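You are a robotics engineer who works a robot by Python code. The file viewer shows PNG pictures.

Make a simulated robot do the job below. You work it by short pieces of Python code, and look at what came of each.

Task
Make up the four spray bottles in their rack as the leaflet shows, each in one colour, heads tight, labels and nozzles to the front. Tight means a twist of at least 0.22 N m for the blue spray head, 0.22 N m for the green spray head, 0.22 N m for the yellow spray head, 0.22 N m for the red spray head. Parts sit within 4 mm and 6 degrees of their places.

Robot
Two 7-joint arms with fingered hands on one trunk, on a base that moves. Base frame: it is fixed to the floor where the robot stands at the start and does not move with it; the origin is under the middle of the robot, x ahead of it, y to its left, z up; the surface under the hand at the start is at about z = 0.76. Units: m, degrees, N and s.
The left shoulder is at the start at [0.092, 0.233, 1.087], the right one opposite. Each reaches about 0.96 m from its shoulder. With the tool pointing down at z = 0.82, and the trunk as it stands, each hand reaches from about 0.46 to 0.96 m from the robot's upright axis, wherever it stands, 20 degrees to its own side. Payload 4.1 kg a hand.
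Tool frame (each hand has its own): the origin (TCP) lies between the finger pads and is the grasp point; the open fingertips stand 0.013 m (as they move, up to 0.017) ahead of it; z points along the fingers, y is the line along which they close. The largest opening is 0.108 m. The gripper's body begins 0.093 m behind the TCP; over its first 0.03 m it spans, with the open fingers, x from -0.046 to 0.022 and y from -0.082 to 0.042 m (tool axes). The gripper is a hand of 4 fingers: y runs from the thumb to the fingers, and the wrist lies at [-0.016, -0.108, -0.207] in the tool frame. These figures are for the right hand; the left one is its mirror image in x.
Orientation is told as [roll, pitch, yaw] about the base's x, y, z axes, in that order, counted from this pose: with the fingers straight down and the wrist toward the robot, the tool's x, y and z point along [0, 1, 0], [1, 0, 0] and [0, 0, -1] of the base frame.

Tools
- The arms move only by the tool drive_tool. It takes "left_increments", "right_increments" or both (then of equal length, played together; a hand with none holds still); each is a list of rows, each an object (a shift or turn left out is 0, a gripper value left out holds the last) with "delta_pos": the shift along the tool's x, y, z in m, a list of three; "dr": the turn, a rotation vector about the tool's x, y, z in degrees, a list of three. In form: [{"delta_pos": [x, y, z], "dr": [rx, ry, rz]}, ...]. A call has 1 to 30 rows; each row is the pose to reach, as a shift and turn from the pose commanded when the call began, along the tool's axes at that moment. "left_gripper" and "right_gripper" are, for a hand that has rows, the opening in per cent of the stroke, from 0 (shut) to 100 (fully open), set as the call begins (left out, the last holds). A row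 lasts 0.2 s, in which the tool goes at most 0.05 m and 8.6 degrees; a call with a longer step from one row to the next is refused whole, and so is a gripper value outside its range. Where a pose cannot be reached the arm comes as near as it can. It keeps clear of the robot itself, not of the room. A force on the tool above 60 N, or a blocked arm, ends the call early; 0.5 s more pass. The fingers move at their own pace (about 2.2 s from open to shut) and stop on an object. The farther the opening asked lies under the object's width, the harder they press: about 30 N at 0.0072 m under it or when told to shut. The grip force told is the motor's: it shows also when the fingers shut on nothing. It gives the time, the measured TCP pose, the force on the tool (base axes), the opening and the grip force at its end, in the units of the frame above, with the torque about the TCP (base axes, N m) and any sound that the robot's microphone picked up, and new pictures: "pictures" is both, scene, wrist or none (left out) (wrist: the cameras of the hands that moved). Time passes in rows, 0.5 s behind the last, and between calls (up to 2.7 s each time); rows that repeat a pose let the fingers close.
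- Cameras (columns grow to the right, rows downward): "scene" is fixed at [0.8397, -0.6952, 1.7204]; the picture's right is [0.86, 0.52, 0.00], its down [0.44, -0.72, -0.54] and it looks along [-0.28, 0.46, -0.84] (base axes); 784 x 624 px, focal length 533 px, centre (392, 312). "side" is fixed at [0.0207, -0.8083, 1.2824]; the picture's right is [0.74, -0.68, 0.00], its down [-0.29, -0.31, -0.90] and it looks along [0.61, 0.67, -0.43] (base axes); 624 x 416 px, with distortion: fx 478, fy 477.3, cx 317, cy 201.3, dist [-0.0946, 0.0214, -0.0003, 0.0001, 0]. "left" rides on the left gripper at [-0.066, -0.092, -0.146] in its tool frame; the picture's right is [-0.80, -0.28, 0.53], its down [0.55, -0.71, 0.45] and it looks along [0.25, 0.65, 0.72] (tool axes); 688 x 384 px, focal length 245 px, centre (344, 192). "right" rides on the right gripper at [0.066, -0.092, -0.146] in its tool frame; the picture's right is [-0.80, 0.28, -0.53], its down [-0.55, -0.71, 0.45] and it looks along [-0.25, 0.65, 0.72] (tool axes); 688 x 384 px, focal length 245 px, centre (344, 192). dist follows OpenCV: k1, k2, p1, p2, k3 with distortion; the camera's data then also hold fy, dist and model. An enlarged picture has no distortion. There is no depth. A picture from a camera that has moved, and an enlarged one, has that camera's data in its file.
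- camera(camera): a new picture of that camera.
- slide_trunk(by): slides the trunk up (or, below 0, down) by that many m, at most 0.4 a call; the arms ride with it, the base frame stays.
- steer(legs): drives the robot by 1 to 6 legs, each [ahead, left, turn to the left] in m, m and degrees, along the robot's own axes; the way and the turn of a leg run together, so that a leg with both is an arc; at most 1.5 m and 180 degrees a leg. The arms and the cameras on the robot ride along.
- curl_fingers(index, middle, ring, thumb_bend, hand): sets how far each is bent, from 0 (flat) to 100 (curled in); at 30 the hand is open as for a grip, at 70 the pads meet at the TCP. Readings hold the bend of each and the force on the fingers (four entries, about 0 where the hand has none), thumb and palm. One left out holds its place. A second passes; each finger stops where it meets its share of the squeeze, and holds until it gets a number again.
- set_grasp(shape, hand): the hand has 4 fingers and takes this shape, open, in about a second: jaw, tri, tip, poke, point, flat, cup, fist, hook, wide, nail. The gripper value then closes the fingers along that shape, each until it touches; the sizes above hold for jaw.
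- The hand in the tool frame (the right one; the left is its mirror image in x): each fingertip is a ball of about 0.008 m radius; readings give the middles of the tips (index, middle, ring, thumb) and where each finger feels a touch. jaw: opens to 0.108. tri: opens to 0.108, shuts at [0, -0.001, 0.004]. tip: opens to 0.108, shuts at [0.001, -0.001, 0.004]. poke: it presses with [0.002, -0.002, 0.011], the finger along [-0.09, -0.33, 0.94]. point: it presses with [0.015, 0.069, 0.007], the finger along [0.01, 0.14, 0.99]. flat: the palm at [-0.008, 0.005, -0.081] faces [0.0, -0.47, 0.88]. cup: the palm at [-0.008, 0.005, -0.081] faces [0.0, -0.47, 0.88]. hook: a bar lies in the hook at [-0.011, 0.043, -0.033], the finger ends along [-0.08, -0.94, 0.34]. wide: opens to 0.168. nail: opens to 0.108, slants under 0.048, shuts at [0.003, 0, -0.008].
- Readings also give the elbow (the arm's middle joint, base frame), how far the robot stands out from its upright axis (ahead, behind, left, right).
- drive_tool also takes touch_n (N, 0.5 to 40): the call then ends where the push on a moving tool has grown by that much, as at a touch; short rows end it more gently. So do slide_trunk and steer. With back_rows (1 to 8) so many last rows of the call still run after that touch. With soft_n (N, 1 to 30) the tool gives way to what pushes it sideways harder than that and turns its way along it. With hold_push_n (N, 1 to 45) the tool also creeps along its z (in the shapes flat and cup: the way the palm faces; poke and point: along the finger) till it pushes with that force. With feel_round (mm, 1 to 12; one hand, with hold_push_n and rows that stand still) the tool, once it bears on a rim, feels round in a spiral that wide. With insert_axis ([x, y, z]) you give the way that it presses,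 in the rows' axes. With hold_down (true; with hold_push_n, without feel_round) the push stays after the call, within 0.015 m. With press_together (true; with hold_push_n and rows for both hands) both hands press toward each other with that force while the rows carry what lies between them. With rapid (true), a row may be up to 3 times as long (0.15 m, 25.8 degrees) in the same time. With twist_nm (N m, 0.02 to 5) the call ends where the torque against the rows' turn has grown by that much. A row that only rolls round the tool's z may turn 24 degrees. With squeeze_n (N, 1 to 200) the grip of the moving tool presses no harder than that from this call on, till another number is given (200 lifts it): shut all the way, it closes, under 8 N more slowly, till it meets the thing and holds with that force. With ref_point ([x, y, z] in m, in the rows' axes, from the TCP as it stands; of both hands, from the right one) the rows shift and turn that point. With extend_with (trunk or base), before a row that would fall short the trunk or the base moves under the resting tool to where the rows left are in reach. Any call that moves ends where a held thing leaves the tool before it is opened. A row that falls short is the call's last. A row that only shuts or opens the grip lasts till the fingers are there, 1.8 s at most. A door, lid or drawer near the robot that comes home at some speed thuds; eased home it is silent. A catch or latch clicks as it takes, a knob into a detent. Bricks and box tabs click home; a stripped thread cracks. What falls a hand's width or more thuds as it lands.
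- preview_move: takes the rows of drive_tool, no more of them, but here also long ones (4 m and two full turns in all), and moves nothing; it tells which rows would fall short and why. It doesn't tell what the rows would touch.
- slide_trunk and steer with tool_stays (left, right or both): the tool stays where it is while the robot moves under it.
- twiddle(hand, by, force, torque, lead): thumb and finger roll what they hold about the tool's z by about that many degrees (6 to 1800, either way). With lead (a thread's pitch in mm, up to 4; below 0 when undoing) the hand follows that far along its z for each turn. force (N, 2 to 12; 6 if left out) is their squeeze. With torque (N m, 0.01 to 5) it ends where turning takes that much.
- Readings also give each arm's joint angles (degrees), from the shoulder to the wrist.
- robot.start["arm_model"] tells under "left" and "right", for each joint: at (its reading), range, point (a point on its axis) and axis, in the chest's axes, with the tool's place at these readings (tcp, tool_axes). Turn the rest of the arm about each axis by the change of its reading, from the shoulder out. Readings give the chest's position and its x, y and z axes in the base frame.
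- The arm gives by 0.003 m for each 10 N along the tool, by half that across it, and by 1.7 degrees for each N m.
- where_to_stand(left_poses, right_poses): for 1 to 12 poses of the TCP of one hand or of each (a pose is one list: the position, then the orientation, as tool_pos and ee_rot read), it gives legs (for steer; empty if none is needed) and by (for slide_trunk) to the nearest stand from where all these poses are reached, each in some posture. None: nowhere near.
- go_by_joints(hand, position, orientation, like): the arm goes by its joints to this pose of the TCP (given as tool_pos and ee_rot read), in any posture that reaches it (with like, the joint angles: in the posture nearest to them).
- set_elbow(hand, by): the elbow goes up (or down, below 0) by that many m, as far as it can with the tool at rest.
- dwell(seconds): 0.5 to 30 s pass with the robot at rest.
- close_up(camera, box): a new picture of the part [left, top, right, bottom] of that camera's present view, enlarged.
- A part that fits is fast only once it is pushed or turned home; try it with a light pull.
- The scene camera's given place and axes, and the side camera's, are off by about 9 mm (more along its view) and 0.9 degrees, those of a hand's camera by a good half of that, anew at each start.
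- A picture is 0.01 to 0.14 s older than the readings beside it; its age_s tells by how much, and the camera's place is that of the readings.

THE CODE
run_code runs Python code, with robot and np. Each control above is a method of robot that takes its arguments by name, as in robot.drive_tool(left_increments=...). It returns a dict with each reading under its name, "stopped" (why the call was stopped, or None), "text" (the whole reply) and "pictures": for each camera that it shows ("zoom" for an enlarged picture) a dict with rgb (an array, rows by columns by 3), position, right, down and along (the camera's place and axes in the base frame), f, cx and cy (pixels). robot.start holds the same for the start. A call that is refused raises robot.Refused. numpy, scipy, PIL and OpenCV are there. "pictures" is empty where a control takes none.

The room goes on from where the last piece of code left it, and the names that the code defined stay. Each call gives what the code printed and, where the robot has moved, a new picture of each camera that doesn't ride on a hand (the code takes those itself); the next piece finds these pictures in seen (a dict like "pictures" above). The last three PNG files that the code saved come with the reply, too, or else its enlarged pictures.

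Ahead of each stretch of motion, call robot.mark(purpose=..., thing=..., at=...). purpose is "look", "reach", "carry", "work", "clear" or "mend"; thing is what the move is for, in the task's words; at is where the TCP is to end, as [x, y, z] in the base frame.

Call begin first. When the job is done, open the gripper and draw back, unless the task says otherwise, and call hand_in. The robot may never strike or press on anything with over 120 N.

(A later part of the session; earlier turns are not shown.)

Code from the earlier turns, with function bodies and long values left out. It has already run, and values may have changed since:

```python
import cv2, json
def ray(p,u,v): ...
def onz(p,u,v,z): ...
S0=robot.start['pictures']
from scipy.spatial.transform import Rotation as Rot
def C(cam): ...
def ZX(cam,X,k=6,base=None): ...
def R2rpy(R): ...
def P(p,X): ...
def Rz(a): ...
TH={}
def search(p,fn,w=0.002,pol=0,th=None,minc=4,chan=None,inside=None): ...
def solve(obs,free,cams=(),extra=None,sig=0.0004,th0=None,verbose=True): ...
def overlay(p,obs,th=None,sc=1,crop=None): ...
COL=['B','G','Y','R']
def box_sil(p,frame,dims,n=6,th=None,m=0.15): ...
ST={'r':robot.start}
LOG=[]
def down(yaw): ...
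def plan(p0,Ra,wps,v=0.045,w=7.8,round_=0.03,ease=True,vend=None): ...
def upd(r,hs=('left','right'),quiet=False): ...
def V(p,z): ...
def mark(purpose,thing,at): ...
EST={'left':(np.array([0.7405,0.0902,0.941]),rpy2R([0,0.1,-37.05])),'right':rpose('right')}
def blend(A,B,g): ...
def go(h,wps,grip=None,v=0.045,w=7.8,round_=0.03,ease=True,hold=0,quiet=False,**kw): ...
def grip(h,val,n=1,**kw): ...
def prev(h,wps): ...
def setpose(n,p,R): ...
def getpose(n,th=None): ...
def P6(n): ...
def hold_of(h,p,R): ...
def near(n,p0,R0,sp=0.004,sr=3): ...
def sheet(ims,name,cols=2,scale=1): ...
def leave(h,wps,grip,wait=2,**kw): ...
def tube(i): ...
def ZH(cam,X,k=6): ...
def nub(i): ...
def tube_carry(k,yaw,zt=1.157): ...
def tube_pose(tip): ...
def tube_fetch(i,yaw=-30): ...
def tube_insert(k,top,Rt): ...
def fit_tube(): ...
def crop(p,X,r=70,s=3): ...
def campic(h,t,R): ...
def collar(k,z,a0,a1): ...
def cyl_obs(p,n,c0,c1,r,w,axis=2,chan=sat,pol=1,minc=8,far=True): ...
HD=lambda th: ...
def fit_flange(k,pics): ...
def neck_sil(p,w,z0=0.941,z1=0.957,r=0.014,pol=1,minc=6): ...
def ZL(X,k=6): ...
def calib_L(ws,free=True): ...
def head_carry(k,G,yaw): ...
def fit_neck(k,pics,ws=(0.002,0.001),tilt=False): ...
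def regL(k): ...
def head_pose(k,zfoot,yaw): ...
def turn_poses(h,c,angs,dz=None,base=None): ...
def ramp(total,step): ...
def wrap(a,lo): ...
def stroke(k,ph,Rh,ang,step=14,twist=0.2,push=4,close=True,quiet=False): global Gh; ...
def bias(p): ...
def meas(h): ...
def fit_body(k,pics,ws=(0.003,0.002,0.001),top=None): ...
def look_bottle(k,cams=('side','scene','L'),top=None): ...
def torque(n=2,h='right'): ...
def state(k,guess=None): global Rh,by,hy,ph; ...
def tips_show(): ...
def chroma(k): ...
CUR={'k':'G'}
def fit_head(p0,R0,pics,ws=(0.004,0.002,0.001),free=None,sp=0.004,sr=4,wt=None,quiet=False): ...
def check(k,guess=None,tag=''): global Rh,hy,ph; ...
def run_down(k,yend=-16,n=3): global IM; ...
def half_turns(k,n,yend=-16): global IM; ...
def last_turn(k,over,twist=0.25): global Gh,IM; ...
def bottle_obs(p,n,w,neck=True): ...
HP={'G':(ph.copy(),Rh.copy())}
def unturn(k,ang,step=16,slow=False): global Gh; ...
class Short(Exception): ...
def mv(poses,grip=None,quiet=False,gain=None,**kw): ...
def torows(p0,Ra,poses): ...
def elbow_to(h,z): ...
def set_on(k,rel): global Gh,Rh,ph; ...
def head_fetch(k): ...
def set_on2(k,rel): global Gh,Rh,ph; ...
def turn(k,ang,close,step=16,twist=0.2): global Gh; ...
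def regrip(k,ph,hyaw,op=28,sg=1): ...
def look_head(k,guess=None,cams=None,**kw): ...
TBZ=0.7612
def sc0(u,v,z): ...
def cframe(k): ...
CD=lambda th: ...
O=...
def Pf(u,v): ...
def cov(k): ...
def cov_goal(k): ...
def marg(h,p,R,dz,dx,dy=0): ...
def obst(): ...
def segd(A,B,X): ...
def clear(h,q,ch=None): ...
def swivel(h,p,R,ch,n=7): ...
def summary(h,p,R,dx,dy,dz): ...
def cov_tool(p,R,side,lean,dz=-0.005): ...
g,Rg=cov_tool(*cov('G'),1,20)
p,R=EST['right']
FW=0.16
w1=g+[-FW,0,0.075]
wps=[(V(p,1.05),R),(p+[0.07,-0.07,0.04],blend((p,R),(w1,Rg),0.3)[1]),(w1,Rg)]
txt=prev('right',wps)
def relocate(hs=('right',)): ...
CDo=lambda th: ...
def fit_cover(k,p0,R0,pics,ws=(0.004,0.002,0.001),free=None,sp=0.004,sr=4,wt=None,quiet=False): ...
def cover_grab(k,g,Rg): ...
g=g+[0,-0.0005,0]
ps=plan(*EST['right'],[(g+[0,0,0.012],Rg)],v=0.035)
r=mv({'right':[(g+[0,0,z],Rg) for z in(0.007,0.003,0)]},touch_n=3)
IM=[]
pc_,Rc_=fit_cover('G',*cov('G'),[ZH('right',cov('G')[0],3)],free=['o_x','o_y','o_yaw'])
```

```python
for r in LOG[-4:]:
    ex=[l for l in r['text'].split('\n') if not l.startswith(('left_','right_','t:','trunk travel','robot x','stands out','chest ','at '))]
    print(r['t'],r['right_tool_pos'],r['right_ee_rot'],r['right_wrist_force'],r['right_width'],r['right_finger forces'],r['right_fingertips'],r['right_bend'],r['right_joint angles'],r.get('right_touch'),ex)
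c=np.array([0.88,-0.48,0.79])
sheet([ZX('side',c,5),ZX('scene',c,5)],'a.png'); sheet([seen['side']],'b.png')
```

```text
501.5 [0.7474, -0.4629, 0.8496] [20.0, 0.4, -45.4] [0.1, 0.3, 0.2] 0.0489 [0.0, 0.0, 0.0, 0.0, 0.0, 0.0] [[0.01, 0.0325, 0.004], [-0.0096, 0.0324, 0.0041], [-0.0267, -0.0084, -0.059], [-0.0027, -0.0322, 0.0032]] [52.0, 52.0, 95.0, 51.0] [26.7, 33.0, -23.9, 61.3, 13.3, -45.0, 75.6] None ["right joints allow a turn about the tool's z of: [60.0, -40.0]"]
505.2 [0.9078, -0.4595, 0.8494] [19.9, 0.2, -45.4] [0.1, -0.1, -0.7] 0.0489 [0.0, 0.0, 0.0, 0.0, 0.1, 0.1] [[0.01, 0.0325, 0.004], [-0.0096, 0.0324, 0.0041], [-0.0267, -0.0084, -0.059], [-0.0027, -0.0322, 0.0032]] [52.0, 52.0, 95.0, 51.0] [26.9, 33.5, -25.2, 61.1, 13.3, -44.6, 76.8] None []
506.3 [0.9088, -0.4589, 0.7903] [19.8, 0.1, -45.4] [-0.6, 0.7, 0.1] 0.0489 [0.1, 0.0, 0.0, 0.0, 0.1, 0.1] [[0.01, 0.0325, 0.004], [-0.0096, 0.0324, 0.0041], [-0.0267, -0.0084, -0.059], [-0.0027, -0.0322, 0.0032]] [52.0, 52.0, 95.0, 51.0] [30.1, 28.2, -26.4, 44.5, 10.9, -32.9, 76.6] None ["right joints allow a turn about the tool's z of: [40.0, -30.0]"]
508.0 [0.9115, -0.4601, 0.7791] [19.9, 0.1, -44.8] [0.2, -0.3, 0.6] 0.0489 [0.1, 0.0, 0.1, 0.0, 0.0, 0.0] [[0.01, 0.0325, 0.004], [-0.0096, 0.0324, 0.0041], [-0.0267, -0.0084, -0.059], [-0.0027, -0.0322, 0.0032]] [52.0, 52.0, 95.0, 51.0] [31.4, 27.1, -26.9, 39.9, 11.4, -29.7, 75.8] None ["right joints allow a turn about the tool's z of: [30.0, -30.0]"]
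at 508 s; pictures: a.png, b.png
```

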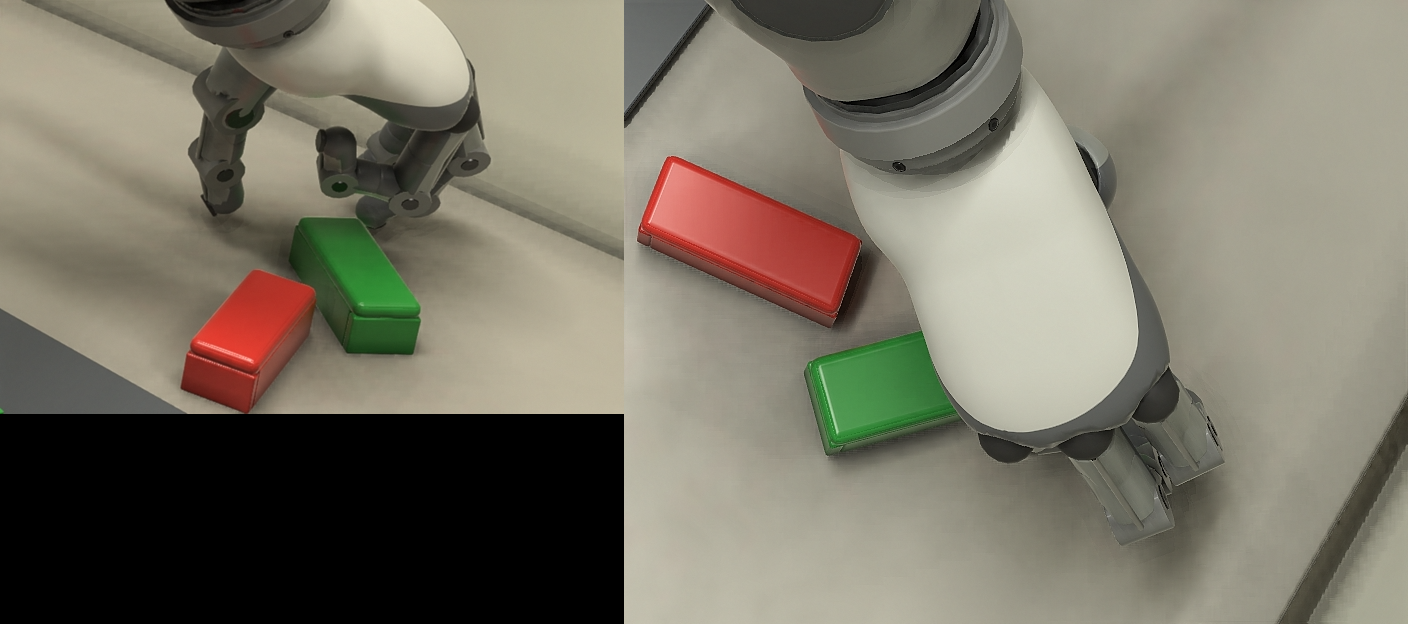

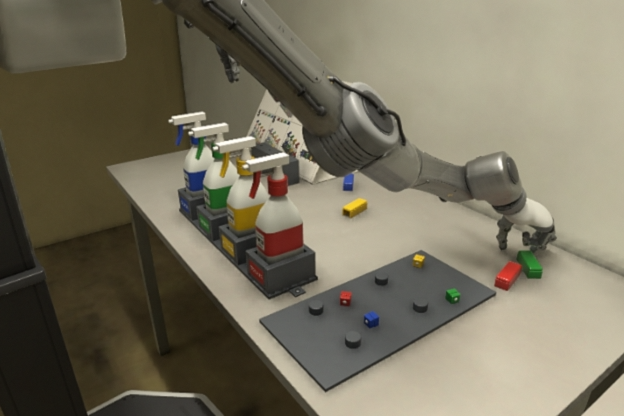

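```python
import inspect
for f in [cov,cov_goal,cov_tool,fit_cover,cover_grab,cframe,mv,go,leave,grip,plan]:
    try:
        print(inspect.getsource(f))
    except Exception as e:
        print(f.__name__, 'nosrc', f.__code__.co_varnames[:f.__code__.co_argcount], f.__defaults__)
print(CD)
X=np.array([0.83,-0.5,0.775])
a=ZX('scene',X,6); b=ZX('side',X,5); c=C('right'); d=C('scene')
sheet([a,b,c,d],'a.png',2)
```

```text
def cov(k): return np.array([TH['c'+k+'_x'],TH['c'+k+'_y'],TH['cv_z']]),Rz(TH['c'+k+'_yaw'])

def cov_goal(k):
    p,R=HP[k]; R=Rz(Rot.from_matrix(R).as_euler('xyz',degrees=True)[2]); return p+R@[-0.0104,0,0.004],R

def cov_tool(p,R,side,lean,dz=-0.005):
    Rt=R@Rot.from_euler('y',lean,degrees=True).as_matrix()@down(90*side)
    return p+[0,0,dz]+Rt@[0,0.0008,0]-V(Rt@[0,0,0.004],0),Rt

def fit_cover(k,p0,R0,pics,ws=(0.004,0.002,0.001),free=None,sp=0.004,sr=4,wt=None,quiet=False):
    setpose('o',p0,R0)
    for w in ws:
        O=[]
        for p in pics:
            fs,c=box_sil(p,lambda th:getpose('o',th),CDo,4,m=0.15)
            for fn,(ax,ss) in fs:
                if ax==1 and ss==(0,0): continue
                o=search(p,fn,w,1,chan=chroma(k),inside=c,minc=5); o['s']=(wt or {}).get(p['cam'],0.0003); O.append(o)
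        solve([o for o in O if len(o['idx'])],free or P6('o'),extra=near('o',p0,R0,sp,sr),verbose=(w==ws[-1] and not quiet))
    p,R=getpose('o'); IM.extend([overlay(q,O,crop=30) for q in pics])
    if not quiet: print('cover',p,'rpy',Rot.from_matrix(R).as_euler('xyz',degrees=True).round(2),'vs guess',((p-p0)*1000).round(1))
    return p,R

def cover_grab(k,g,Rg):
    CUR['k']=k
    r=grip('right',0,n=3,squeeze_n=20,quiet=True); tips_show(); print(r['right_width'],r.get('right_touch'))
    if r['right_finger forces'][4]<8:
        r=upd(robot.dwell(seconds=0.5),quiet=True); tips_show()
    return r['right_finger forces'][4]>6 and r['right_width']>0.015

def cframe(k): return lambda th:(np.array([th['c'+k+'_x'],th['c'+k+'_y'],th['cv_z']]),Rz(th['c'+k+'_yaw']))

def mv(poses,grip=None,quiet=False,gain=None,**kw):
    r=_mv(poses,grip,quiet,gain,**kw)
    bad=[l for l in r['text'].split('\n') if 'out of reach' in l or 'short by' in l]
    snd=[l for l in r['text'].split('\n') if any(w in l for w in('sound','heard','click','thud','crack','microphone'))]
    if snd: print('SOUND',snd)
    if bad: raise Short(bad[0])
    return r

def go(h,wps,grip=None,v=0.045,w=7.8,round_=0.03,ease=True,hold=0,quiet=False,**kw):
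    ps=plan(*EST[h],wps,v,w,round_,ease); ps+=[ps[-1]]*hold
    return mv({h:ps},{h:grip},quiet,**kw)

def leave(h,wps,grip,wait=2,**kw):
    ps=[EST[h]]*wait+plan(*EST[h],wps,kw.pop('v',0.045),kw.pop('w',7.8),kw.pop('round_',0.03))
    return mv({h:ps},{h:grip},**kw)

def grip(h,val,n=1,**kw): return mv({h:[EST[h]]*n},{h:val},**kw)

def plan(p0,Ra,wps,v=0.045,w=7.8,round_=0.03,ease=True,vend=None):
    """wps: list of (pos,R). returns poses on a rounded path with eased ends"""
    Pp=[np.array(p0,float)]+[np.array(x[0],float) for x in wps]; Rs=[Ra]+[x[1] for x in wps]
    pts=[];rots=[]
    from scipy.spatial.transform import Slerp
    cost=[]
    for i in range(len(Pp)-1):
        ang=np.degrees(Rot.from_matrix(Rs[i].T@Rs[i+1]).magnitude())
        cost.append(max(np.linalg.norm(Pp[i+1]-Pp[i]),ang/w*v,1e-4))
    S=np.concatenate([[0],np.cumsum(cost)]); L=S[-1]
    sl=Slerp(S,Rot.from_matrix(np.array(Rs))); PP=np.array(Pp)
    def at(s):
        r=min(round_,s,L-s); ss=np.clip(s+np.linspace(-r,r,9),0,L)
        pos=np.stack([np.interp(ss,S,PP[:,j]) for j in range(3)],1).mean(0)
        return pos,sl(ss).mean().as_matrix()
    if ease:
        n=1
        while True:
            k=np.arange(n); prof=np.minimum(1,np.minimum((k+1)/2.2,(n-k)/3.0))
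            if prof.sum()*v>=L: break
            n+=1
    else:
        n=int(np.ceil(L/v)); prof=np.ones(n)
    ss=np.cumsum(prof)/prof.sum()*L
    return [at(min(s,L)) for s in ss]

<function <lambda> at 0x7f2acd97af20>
at 508 s; pictures: a.png
```

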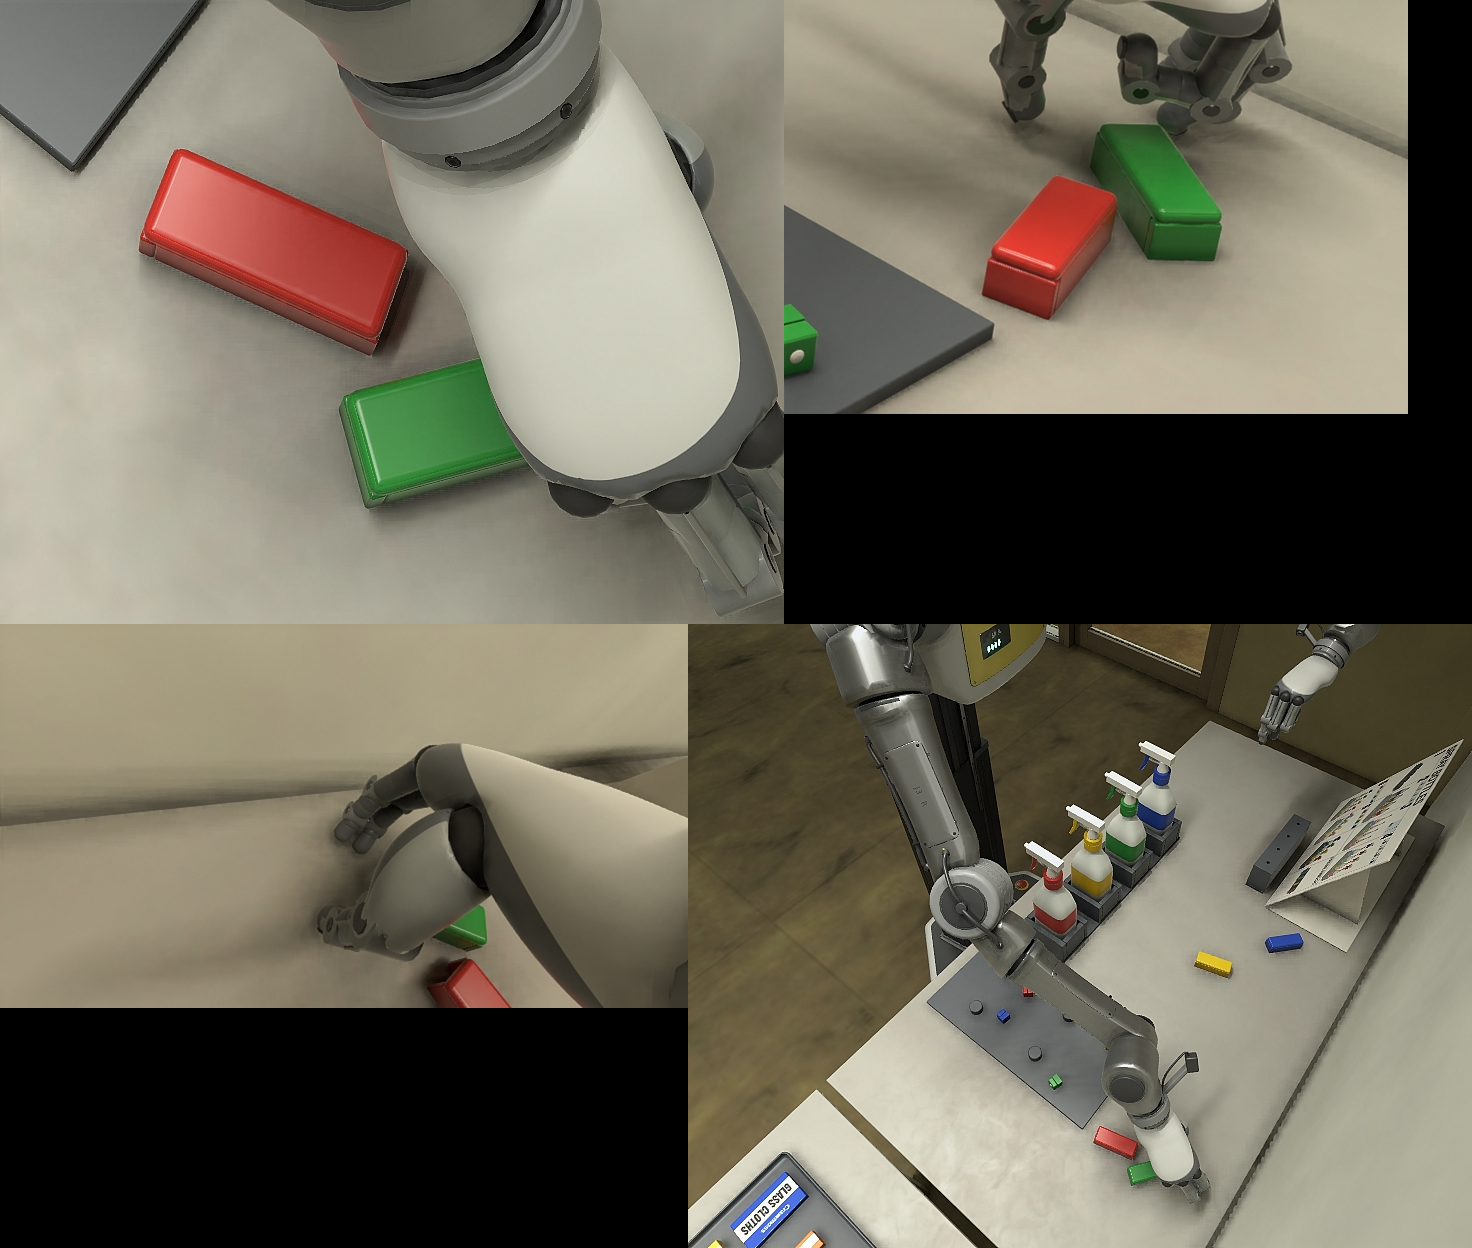

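```python
r=ST['r']; print([k for k in r.keys()]); tips_show()
print(CD(TH) if True else 0)
sheet([b],'a.png',1,2)
```

```text
['stopped', 'text', 't', 'left_tool_pos', 'left_ee_rot', 'left_wrist_force', 'left_torque', 'left_width', 'left_gripper_force', 'left_shape', 'left_bend', 'left_finger forces', 'left_fingertips', 'left_joint angles', 'left_elbow', 'right_tool_pos', 'right_ee_rot', 'right_wrist_force', 'right_torque', 'right_width', 'right_gripper_force', 'right_shape', 'right_bend', 'right_finger forces', 'right_fingertips', 'right_joint angles', 'right_elbow', "right joints allow a turn about the tool's z of", 'trunk travel left (down, up)', 'robot x, y, heading', 'stands out', 'chest position', 'chest axes', 'pictures']
  tips [[0.01, 0.0325, 0.004], [-0.0096, 0.0324, 0.0041], [-0.0027, -0.0322, 0.0032]] ff [0.1, 0.0, 0.1, 0.0, 0.0, 0.0] T [0.0, 0.01, -0.02] F [0.2, -0.3, 0.6]
((np.float64(-0.034984353859835164), np.float64(-0.012892733457629682), np.float64(-0.02186635173027898)), (np.float64(0.034984353859835164), np.float64(0.012892733457629682), 0))
at 508 s; pictures: a.png
```

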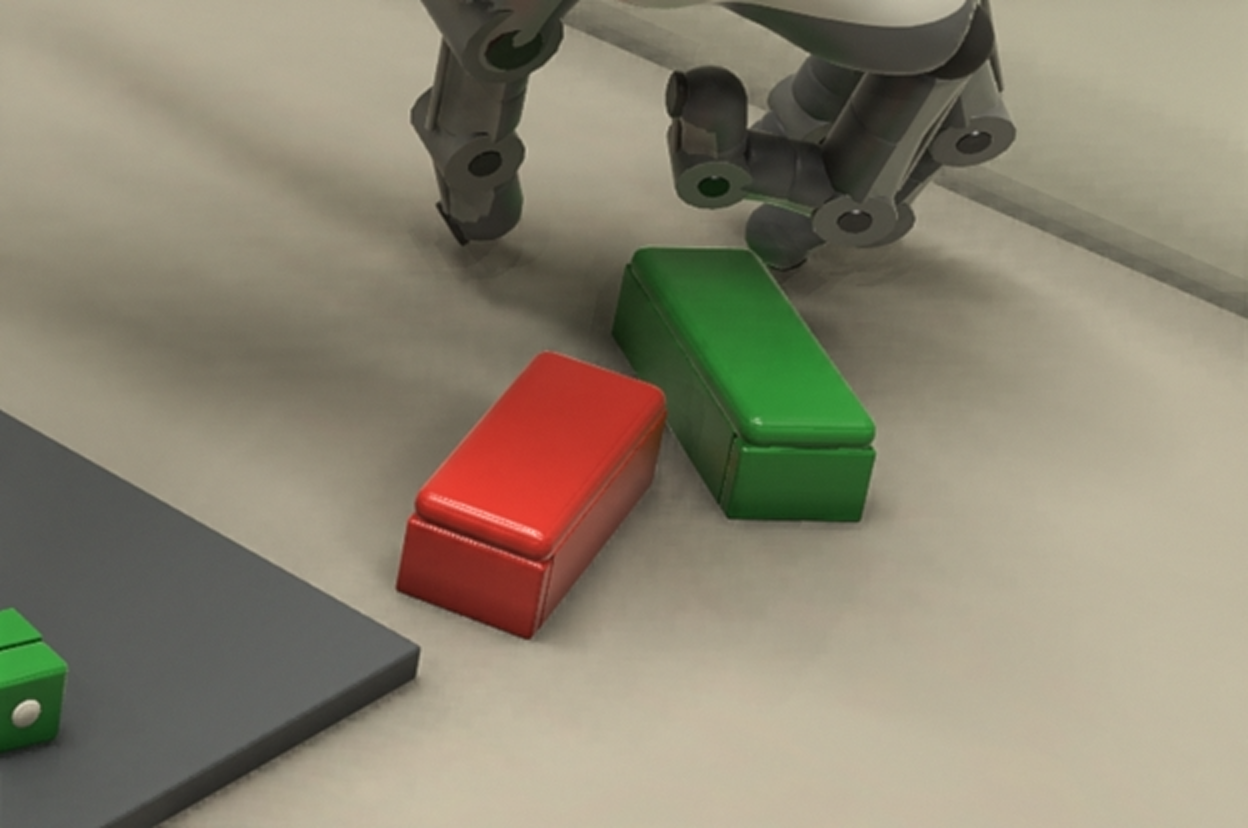

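```python
t,Rt=EST['right']
print(ST['r']['right_fingertips'],ST['r']['right_bend'])
for nm,(u,v) in dict(PIP=(855,220),DIP=(713,186),tipc=(712,100),PIPlow=(850,248),DIPlow=(710,207)).items():
    o,d=ray(b,u/2,v/2); ot=Rt.T@(o-t); dt=Rt.T@d
    for xp in(-0.036,):
        X=ot+dt*(xp-ot[0])/dt[0]; print(nm,X.round(4),(t+Rt@X).round(4))
IM.clear()
p0=onz(a,460,425,0.783); print(p0)
A_=onz(b,690/2,248/2,0.783);B_=onz(b,808/2,430/2,0.783); print(A_,B_,np.degrees(np.arctan2(*(B_-A_)[1::-1])),np.linalg.norm(A_-B_))
pG,RG=fit_cover('G',V((A_+B_)/2,TH['cv_z']),Rz(np.degrees(np.arctan2(*(B_-A_)[1::-1]))),[b],free=['o_x','o_y','o_yaw'])
pG2,RG2=fit_cover('G',pG,RG,[a,b],ws=(0.0015,0.001),free=['o_x','o_y','o_yaw'])
pR,RR=fit_cover('R',*cov('R'),[a,b],ws=(0.003,0.0015,0.001),free=['o_x','o_y','o_yaw'])
sheet(IM,'a.png',3,1.5)
```

```text
[[0.01, 0.0325, 0.004], [-0.0096, 0.0324, 0.0041], [-0.0267, -0.0084, -0.059], [-0.0027, -0.0322, 0.0032]] [52.0, 52.0, 95.0, 51.0]
PIP [-0.036   0.0303 -0.0329] [ 0.9002 -0.5138  0.797 ]
DIP [-0.036  -0.0019 -0.0429] [ 0.8751 -0.4935  0.8063]
tipc [-0.036  -0.0101 -0.0699] [ 0.8627 -0.4942  0.8318]
PIPlow [-0.036   0.0322 -0.0237] [ 0.9038 -0.5129  0.7883]
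DIPlow [-0.036  -0.0004 -0.0361] [ 0.8777 -0.4929  0.8   ]
[ 0.8594 -0.5176  0.783 ]
[ 0.8882 -0.4868  0.783 ] [ 0.8382 -0.5351  0.783 ] -135.97346885888248 0.06943135010338201
n 29 median |e| mm 0.183 p90 0.411
cover [ 0.8631 -0.5076  0.7831] rpy [   0.      0.   -135.24] vs guess [-0.1  3.3  0. ]
n 48 median |e| mm 0.192 p90 0.649
cover [ 0.8633 -0.5077  0.7831] rpy [   0.      0.   -135.11] vs guess [ 0.2 -0.1  0. ]
n 63 median |e| mm 0.105 p90 0.240
cover [ 0.7938 -0.4983  0.7831] rpy [   0.      0.   -172.37] vs guess [-0.  0.  0.]
at 508 s; pictures: a.png
```

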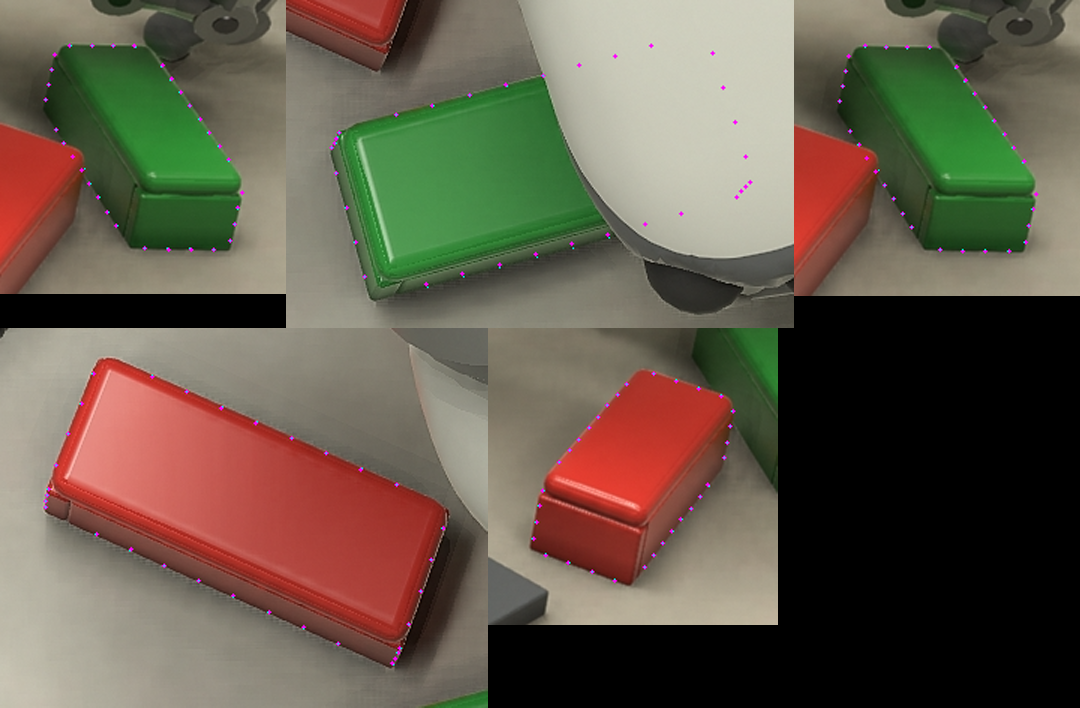

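```python
ims=[]
for src in (S0['scene'],C('scene'),S0['side'],C('side')):
    if 'cam' not in src: print('nocam')
    q=crop(src,np.array([0.86,-0.49,0.78]),60,5); im=q['rgb'].copy()
    for X,col in((cov('G')[0],(255,0,255)),(pG2,(0,255,255))):
        u,v=P(q,X)[0]; cv2.circle(im,(int(u),int(v)),4,col,-1)
    ims.append(im)
sheet(ims,'a.png',2)
```

```text
at 508 s; pictures: a.png
```

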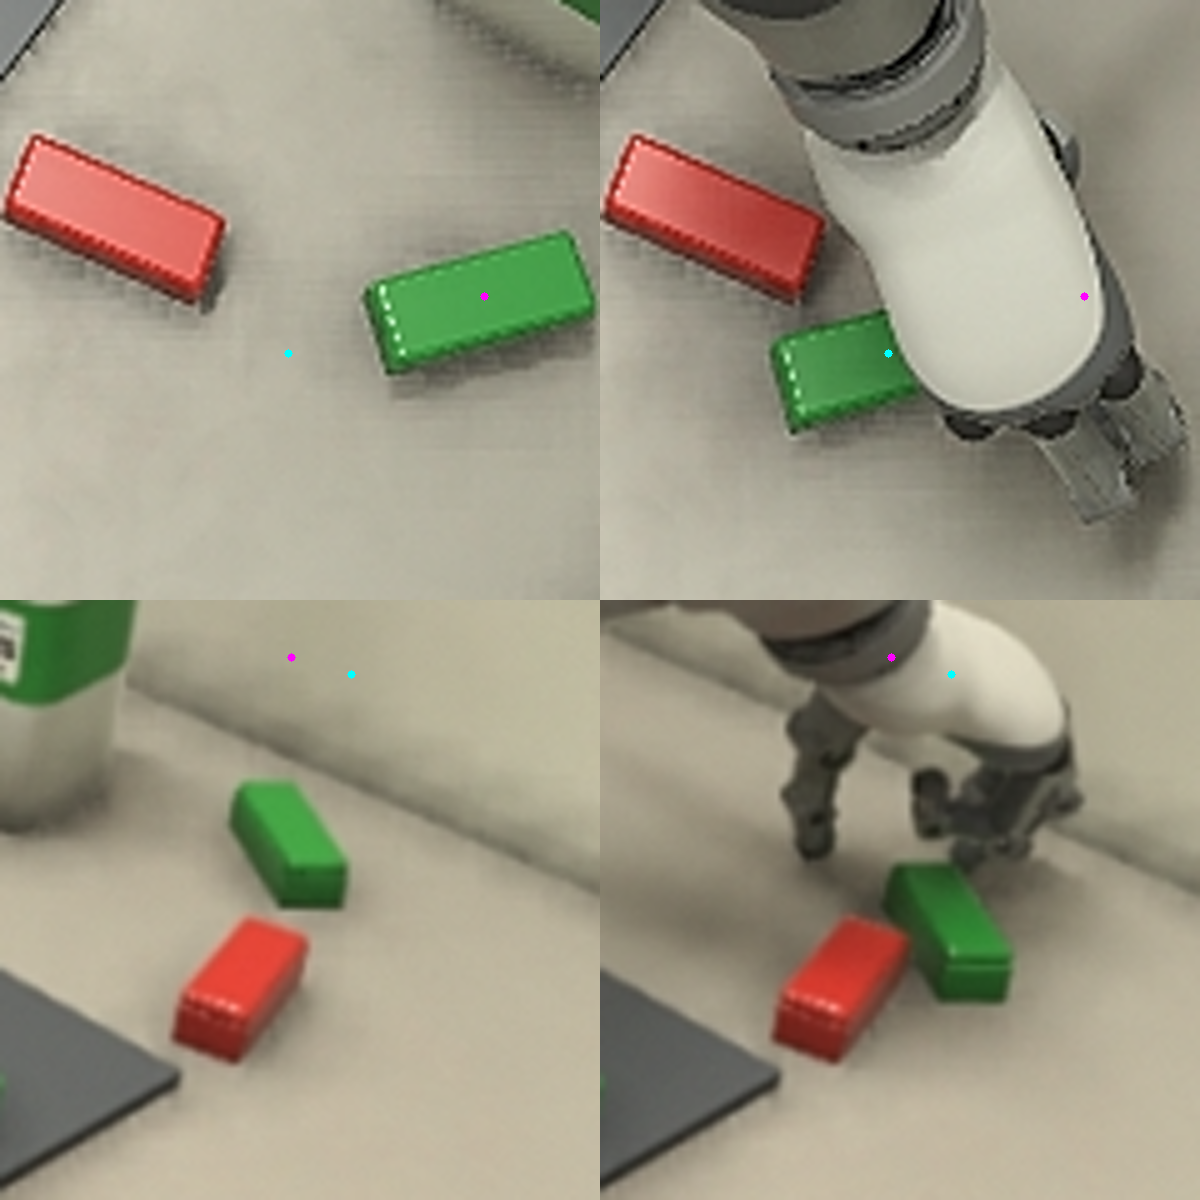

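```python
found=[];seen_ids=set()
def walk(o,path,d=0):
    if id(o) in seen_ids or d>3: return
    if isinstance(o,dict):
        seen_ids.add(id(o))
        if 'rgb' in o and 'position' in o:
            found.append((path,o)); return
        for k,v in list(o.items())[:200]: walk(v,path+'.'+str(k),d+1)
    elif isinstance(o,(list,tuple)) and len(o)<200:
        seen_ids.add(id(o))
        for i,v in enumerate(o): walk(v,path+'[%d]'%i,d+1)
for k,v in list(globals().items()):
    if k in('found','LOG','IM','STAT') or k.startswith('__'): continue
    walk(v,k)
Xo=np.array([0.9109,-0.4586,0.782]); Xn=np.array([0.853,-0.518,0.782])
for path,p in found:
    if p.get('cam') not in('scene','side','right'): continue
    H,W=p['rgb'].shape[:2]; o=[]
    for X in(Xo,Xn):
        if (X-p['position'])@p['along']<0.05: o.append(None); continue
        u,v=P(p,X)[0]
        o.append(p['rgb'][int(v),int(u)].tolist() if 0<=u<W and 0<=v<H else None)
    if any(x is not None for x in o): print(path,p['cam'],int(p['f']),o,np.round(p['position'],3) if p['cam']=='right' else '')
```

```text
S0.scene scene 533 [[75, 165, 79], [179, 175, 158]] 
S0.right right 245 [[57, 146, 56], [171, 159, 133]] [ 0.412 -0.368  1.255]
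S0.side side 478 [[70, 167, 70], [177, 169, 147]] 
zd side 1201 [[72, 167, 71], [179, 170, 149]] 
zR1 right 402 [[65, 162, 62], [192, 178, 150]] [ 0.412 -0.368  1.255]
zR2 right 409 [[73, 180, 70], [211, 197, 165]] [ 0.412 -0.368  1.255]
a scene 3198 [[204, 204, 187], [69, 138, 70]] 
b side 2252 [[164, 156, 134], [47, 137, 52]] 
zt.r_f right 1227 [[66, 161, 64], [190, 179, 150]] [ 0.412 -0.368  1.255]
PT[18][1] scene 2079 [[74, 162, 77], [179, 177, 159]] 
c right 245 [[93, 86, 69], [80, 71, 59]] [ 0.855 -0.386  0.94 ]
BRt right 245 [[60, 152, 58], [174, 162, 137]] [ 0.412 -0.368  1.255]
PICS.('side', 'b', 'G') side 1758 [[72, 168, 71], None] 
PICS.('right', 'b', 'G') right 613 [[75, 184, 72], [218, 203, 171]] [ 0.412 -0.368  1.255]
PICS.('right', 'b', 'Y') right 613 [[69, 173, 67], None] [ 0.412 -0.368  1.255]
q side 2390 [[78, 74, 65], [193, 187, 166]] 
O[12].p scene 3198 [[73, 160, 76], [178, 175, 158]] 
O[18].p side 2714 [[71, 167, 70], [178, 168, 147]] 
O[34].p scene 3198 [None, [180, 178, 161]] 
O[40].p side 2716 [[71, 168, 69], [179, 169, 148]] 
src side 478 [[166, 158, 137], [47, 132, 50]]
at 508 s; pictures: none, as the robot has not moved
```

```python
sheet([O[12]['p'],O[18]['p'],O[34]['p'],O[40]['p']],'a.png',2,0.7)
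```

```text
at 508 s; pictures: a.png
```

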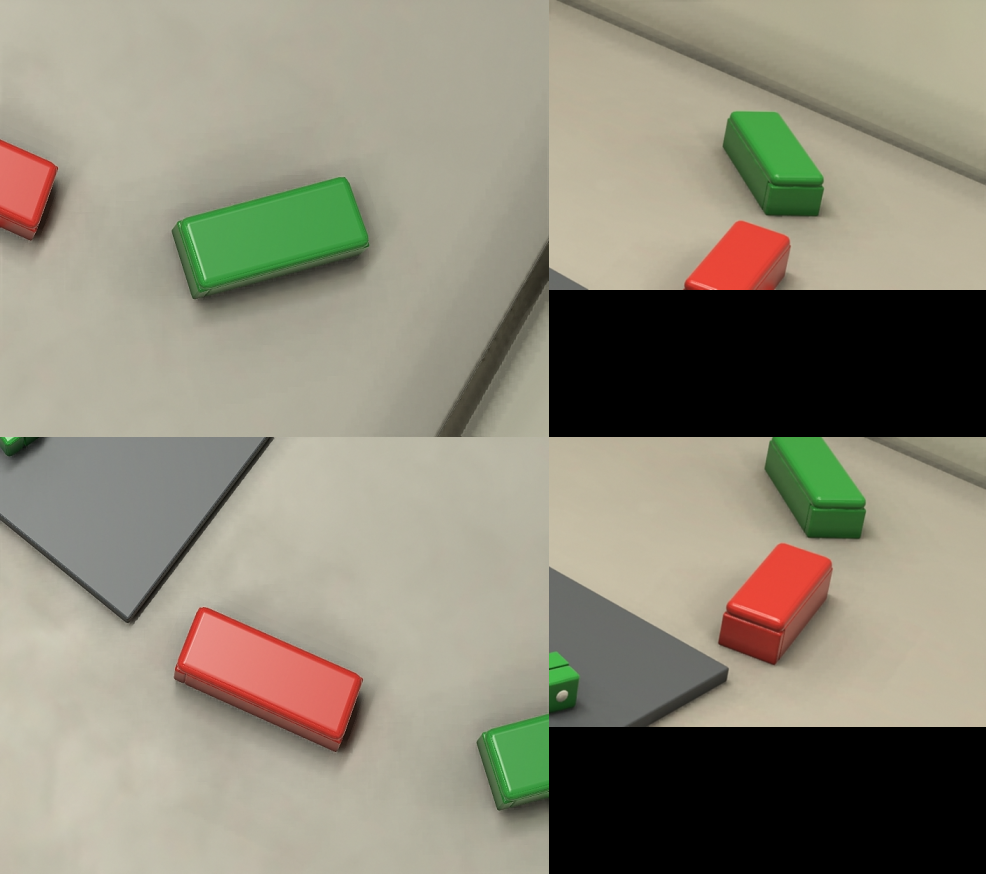

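```python
TH.update(cG_x=pG2[0],cG_y=pG2[1],cG_yaw=-135.1)
p,R=cov('G'); g,Rg=cov_tool(p+R@[-0.003,0,0],R,1,20)
Rg=EST['right'][1] if np.degrees(Rot.from_matrix(Rg.T@EST['right'][1]).magnitude())<0.6 else Rg
print(g,R2rpy(Rg)); print(prev('right',[(g,Rg)]))
mark('mend','green cover',g)
r=go('right',[(g,Rg)],grip=39,v=0.025)
IM.clear()
a=ZX('scene',p,6); b=ZX('side',p,6); c=ZH('right',p,3)
pp,RRr=fit_cover('G',p,R,[b],ws=(0.002,0.001),free=['o_x','o_y','o_yaw'])
sheet([a,b,c,IM[0]],'a.png',2)
```

```text
[ 0.8651 -0.5071  0.7781] [ 19.9812   0.0173 -44.9503]
every row is in reach
right pos [ 0.865  -0.5059  0.7777] rot [20.2, 0.0, -44.8] F [-0.4, -0.8, 0.1] T [0.02, -0.02, 0.0] w 0.0406 gf 0.0 ff [0.1, 0.0, 0.0, 0.0, 0.0, 0.0]
t 509.3 stopped: None ["right joints allow a turn about the tool's z of: [50.0, -30.0]"]
  est [ 0.8649 -0.5068  0.7779] [ 20.09   0.02 -44.88] meas-tgt [-0.2  0.8 -0.5] fk-est [-1.   0.8  4.2] q [23.6, 32.7, -24.7, 50.2, 14.6, -30.7, 73.4]
n 21 median |e| mm 0.135 p90 0.442
cover [ 0.863  -0.5074  0.7831] rpy [   0.      0.   -135.05] vs guess [-0.3  0.3  0. ]
at 509 s; pictures: scene, side, a.png
```

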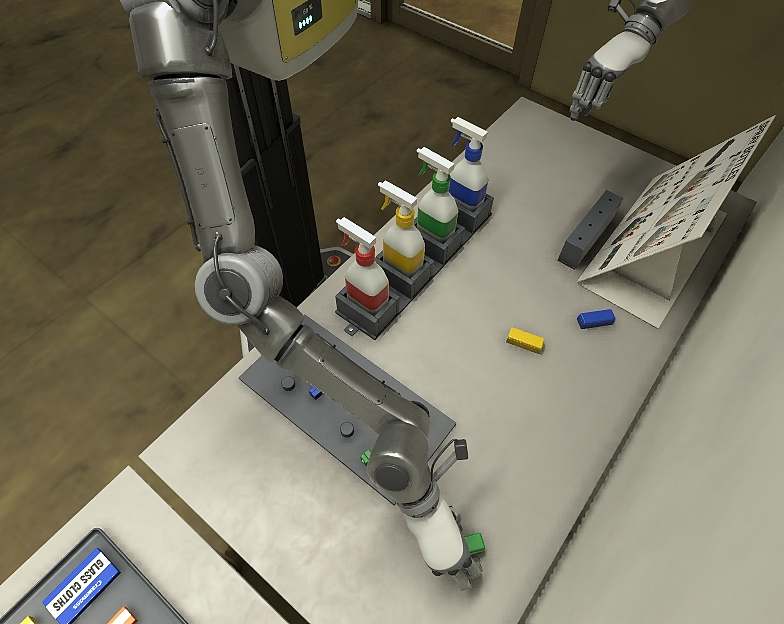

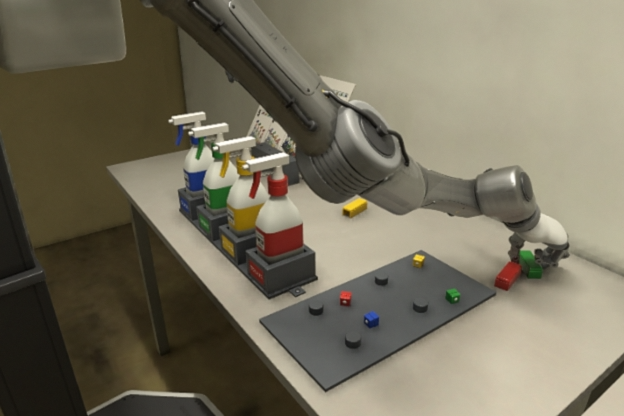

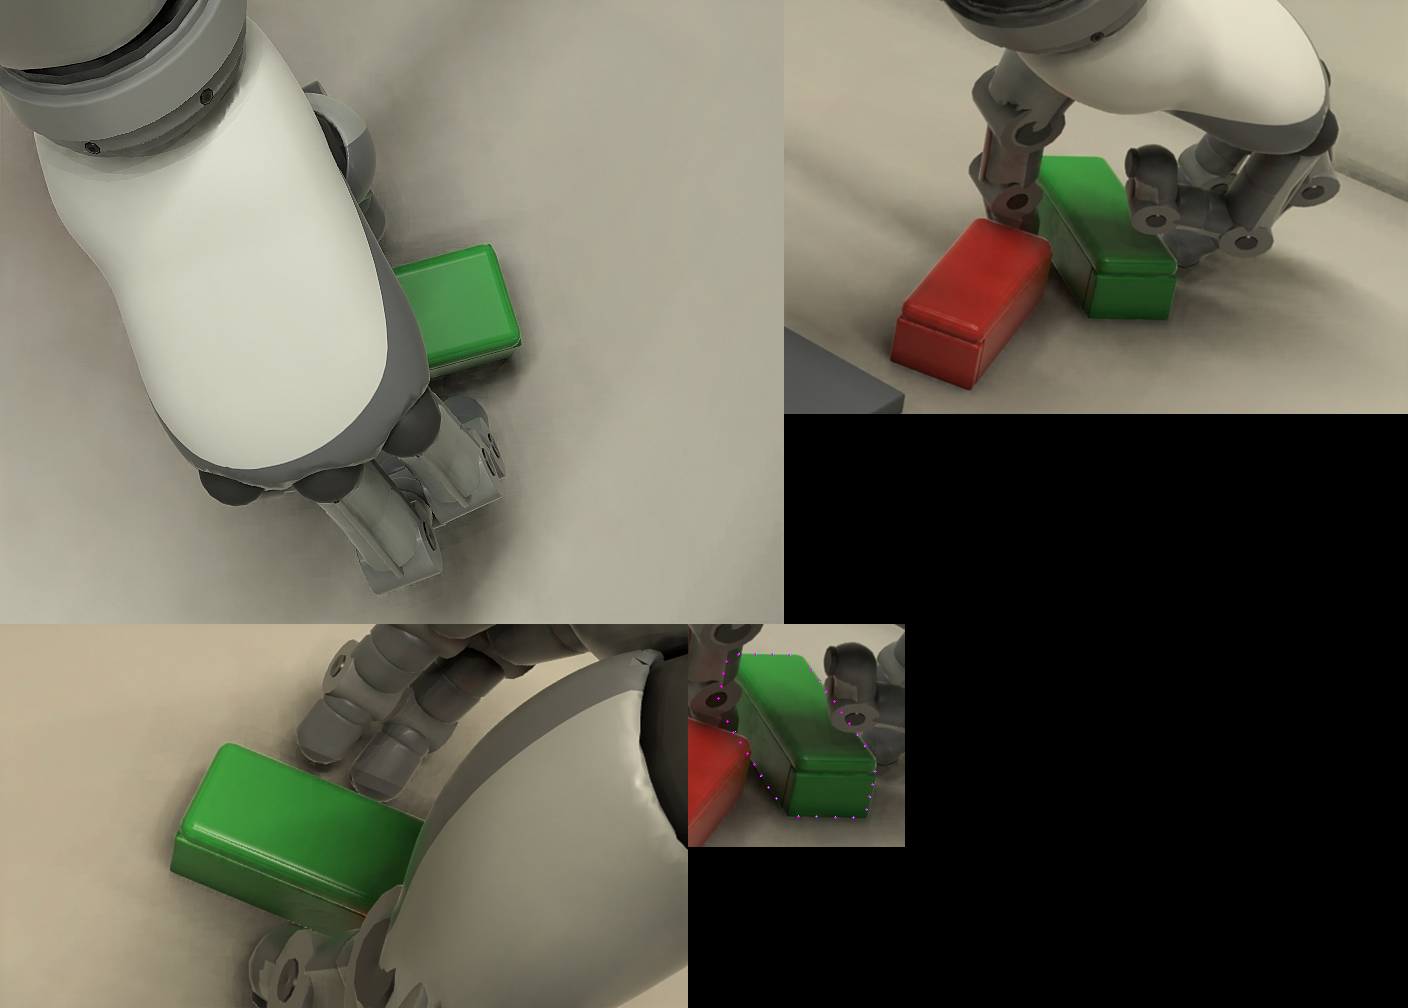

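```python
mark('reach','green cover',EST['right'][0])
ok=cover_grab('G',g,Rg); print(ok)
IM.clear()
a=ZX('scene',p,6); b=ZX('side',p,6); c=ZH('right',p+R@[-0.01,0,-0.01],3)
pp,RRr=fit_cover('G',p,R,[a,b],ws=(0.003,0.0015,0.001))
pp2,RRr2=fit_cover('G',pp,RRr,[c],ws=(0.002,0.001),sp=0.002,sr=1)
sheet([a,b,c]+IM,'a.png',3,0.8)
```

```text
tips [[0.0088, 0.02, 0.0045], [-0.0098, 0.0186, 0.0038], [-0.0009, -0.0175, 0.0027]] ff [8.0, 10.4, 0.0, 0.0, 18.3, 0.0] T [-0.04, -0.01, 0.02] F [0.2, 0.0, 1.6]
0.0222 [[0.0088, 0.0136, 0.0041], [-0.0089, 0.0139, 0.0038], None, [-0.0012, -0.013, 0.0026]]
True
n 29 median |e| mm 0.156 p90 0.786
cover [ 0.8644 -0.5083  0.7837] rpy [  -4.78    0.42 -135.02] vs guess [ 1.  -0.6  0.5]
n 16 median |e| mm 0.081 p90 0.151
cover [ 0.8643 -0.5099  0.7812] rpy [  -4.41    0.48 -135.73] vs guess [-0.1 -1.6 -2.5]
at 511 s; pictures: scene, side, a.png
```

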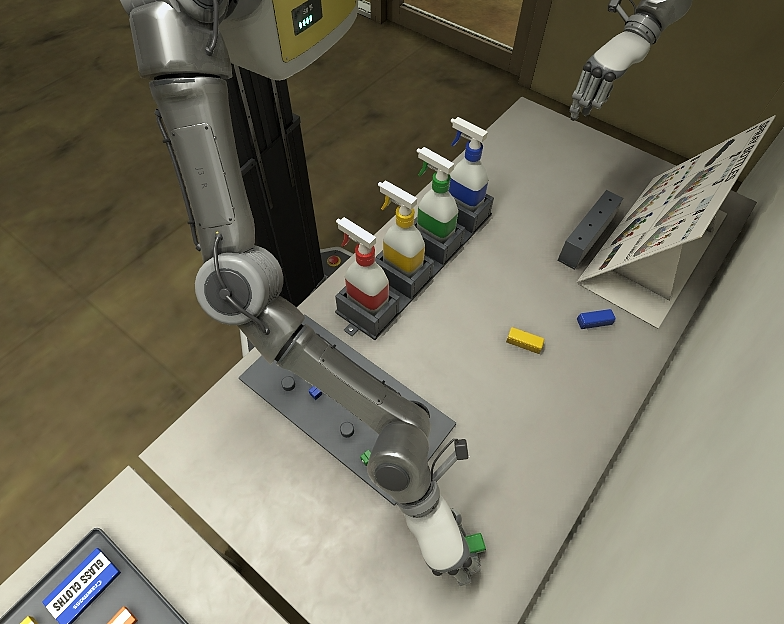

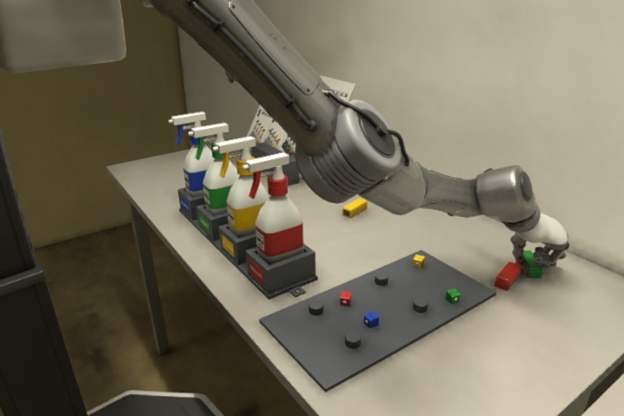

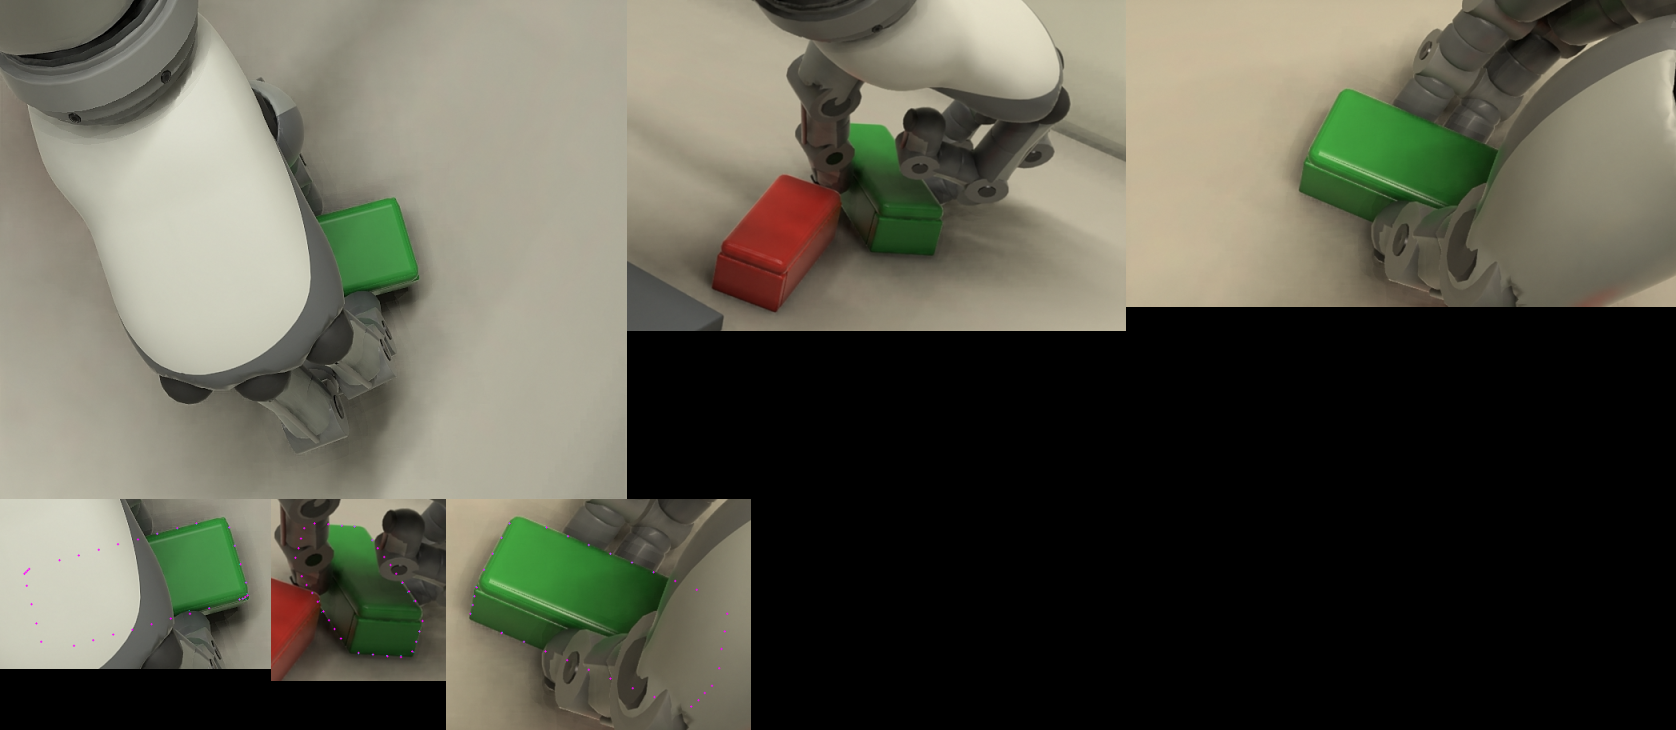

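```python
Gc=hold_of('right',pp,RRr)
IM.clear(); HN={}
for k in 'BGYR':
    CUR['k']=k; HN[k]=look_head(k,HP[k],cams=('side','scene'),sp=0.002,sr=2)
sheet(IM,'a.png',4)
```

```text
n 95 median |e| mm 0.151 p90 0.410
head top [0.5279 0.1631 1.0114] rpy [-0.28  0.33 -7.8 ] collar foot [0.5274 0.1628 0.9439] vs guess [ 0.1  1.2 -0.6]
n 97 median |e| mm 0.113 p90 0.343
head top [0.5128 0.044  1.0115] rpy [-0.24  0.14 -8.93] collar foot [0.5126 0.0438 0.9441] vs guess [ 0.4  0.6 -0.4]
n 99 median |e| mm 0.098 p90 0.463
head top [ 0.4974 -0.0748  1.0115] rpy [-0.04  0.2  -6.99] collar foot [ 0.4971 -0.0749  0.944 ] vs guess [ 0.2  0.3 -0.2]
n 104 median |e| mm 0.100 p90 0.262
head top [ 0.4823 -0.1938  1.0115] rpy [ 0.1   0.19 -7.93] collar foot [ 0.4821 -0.1937  0.9441] vs guess [ 0.2 -0.2  0.3]
at 511 s; pictures: a.png
```

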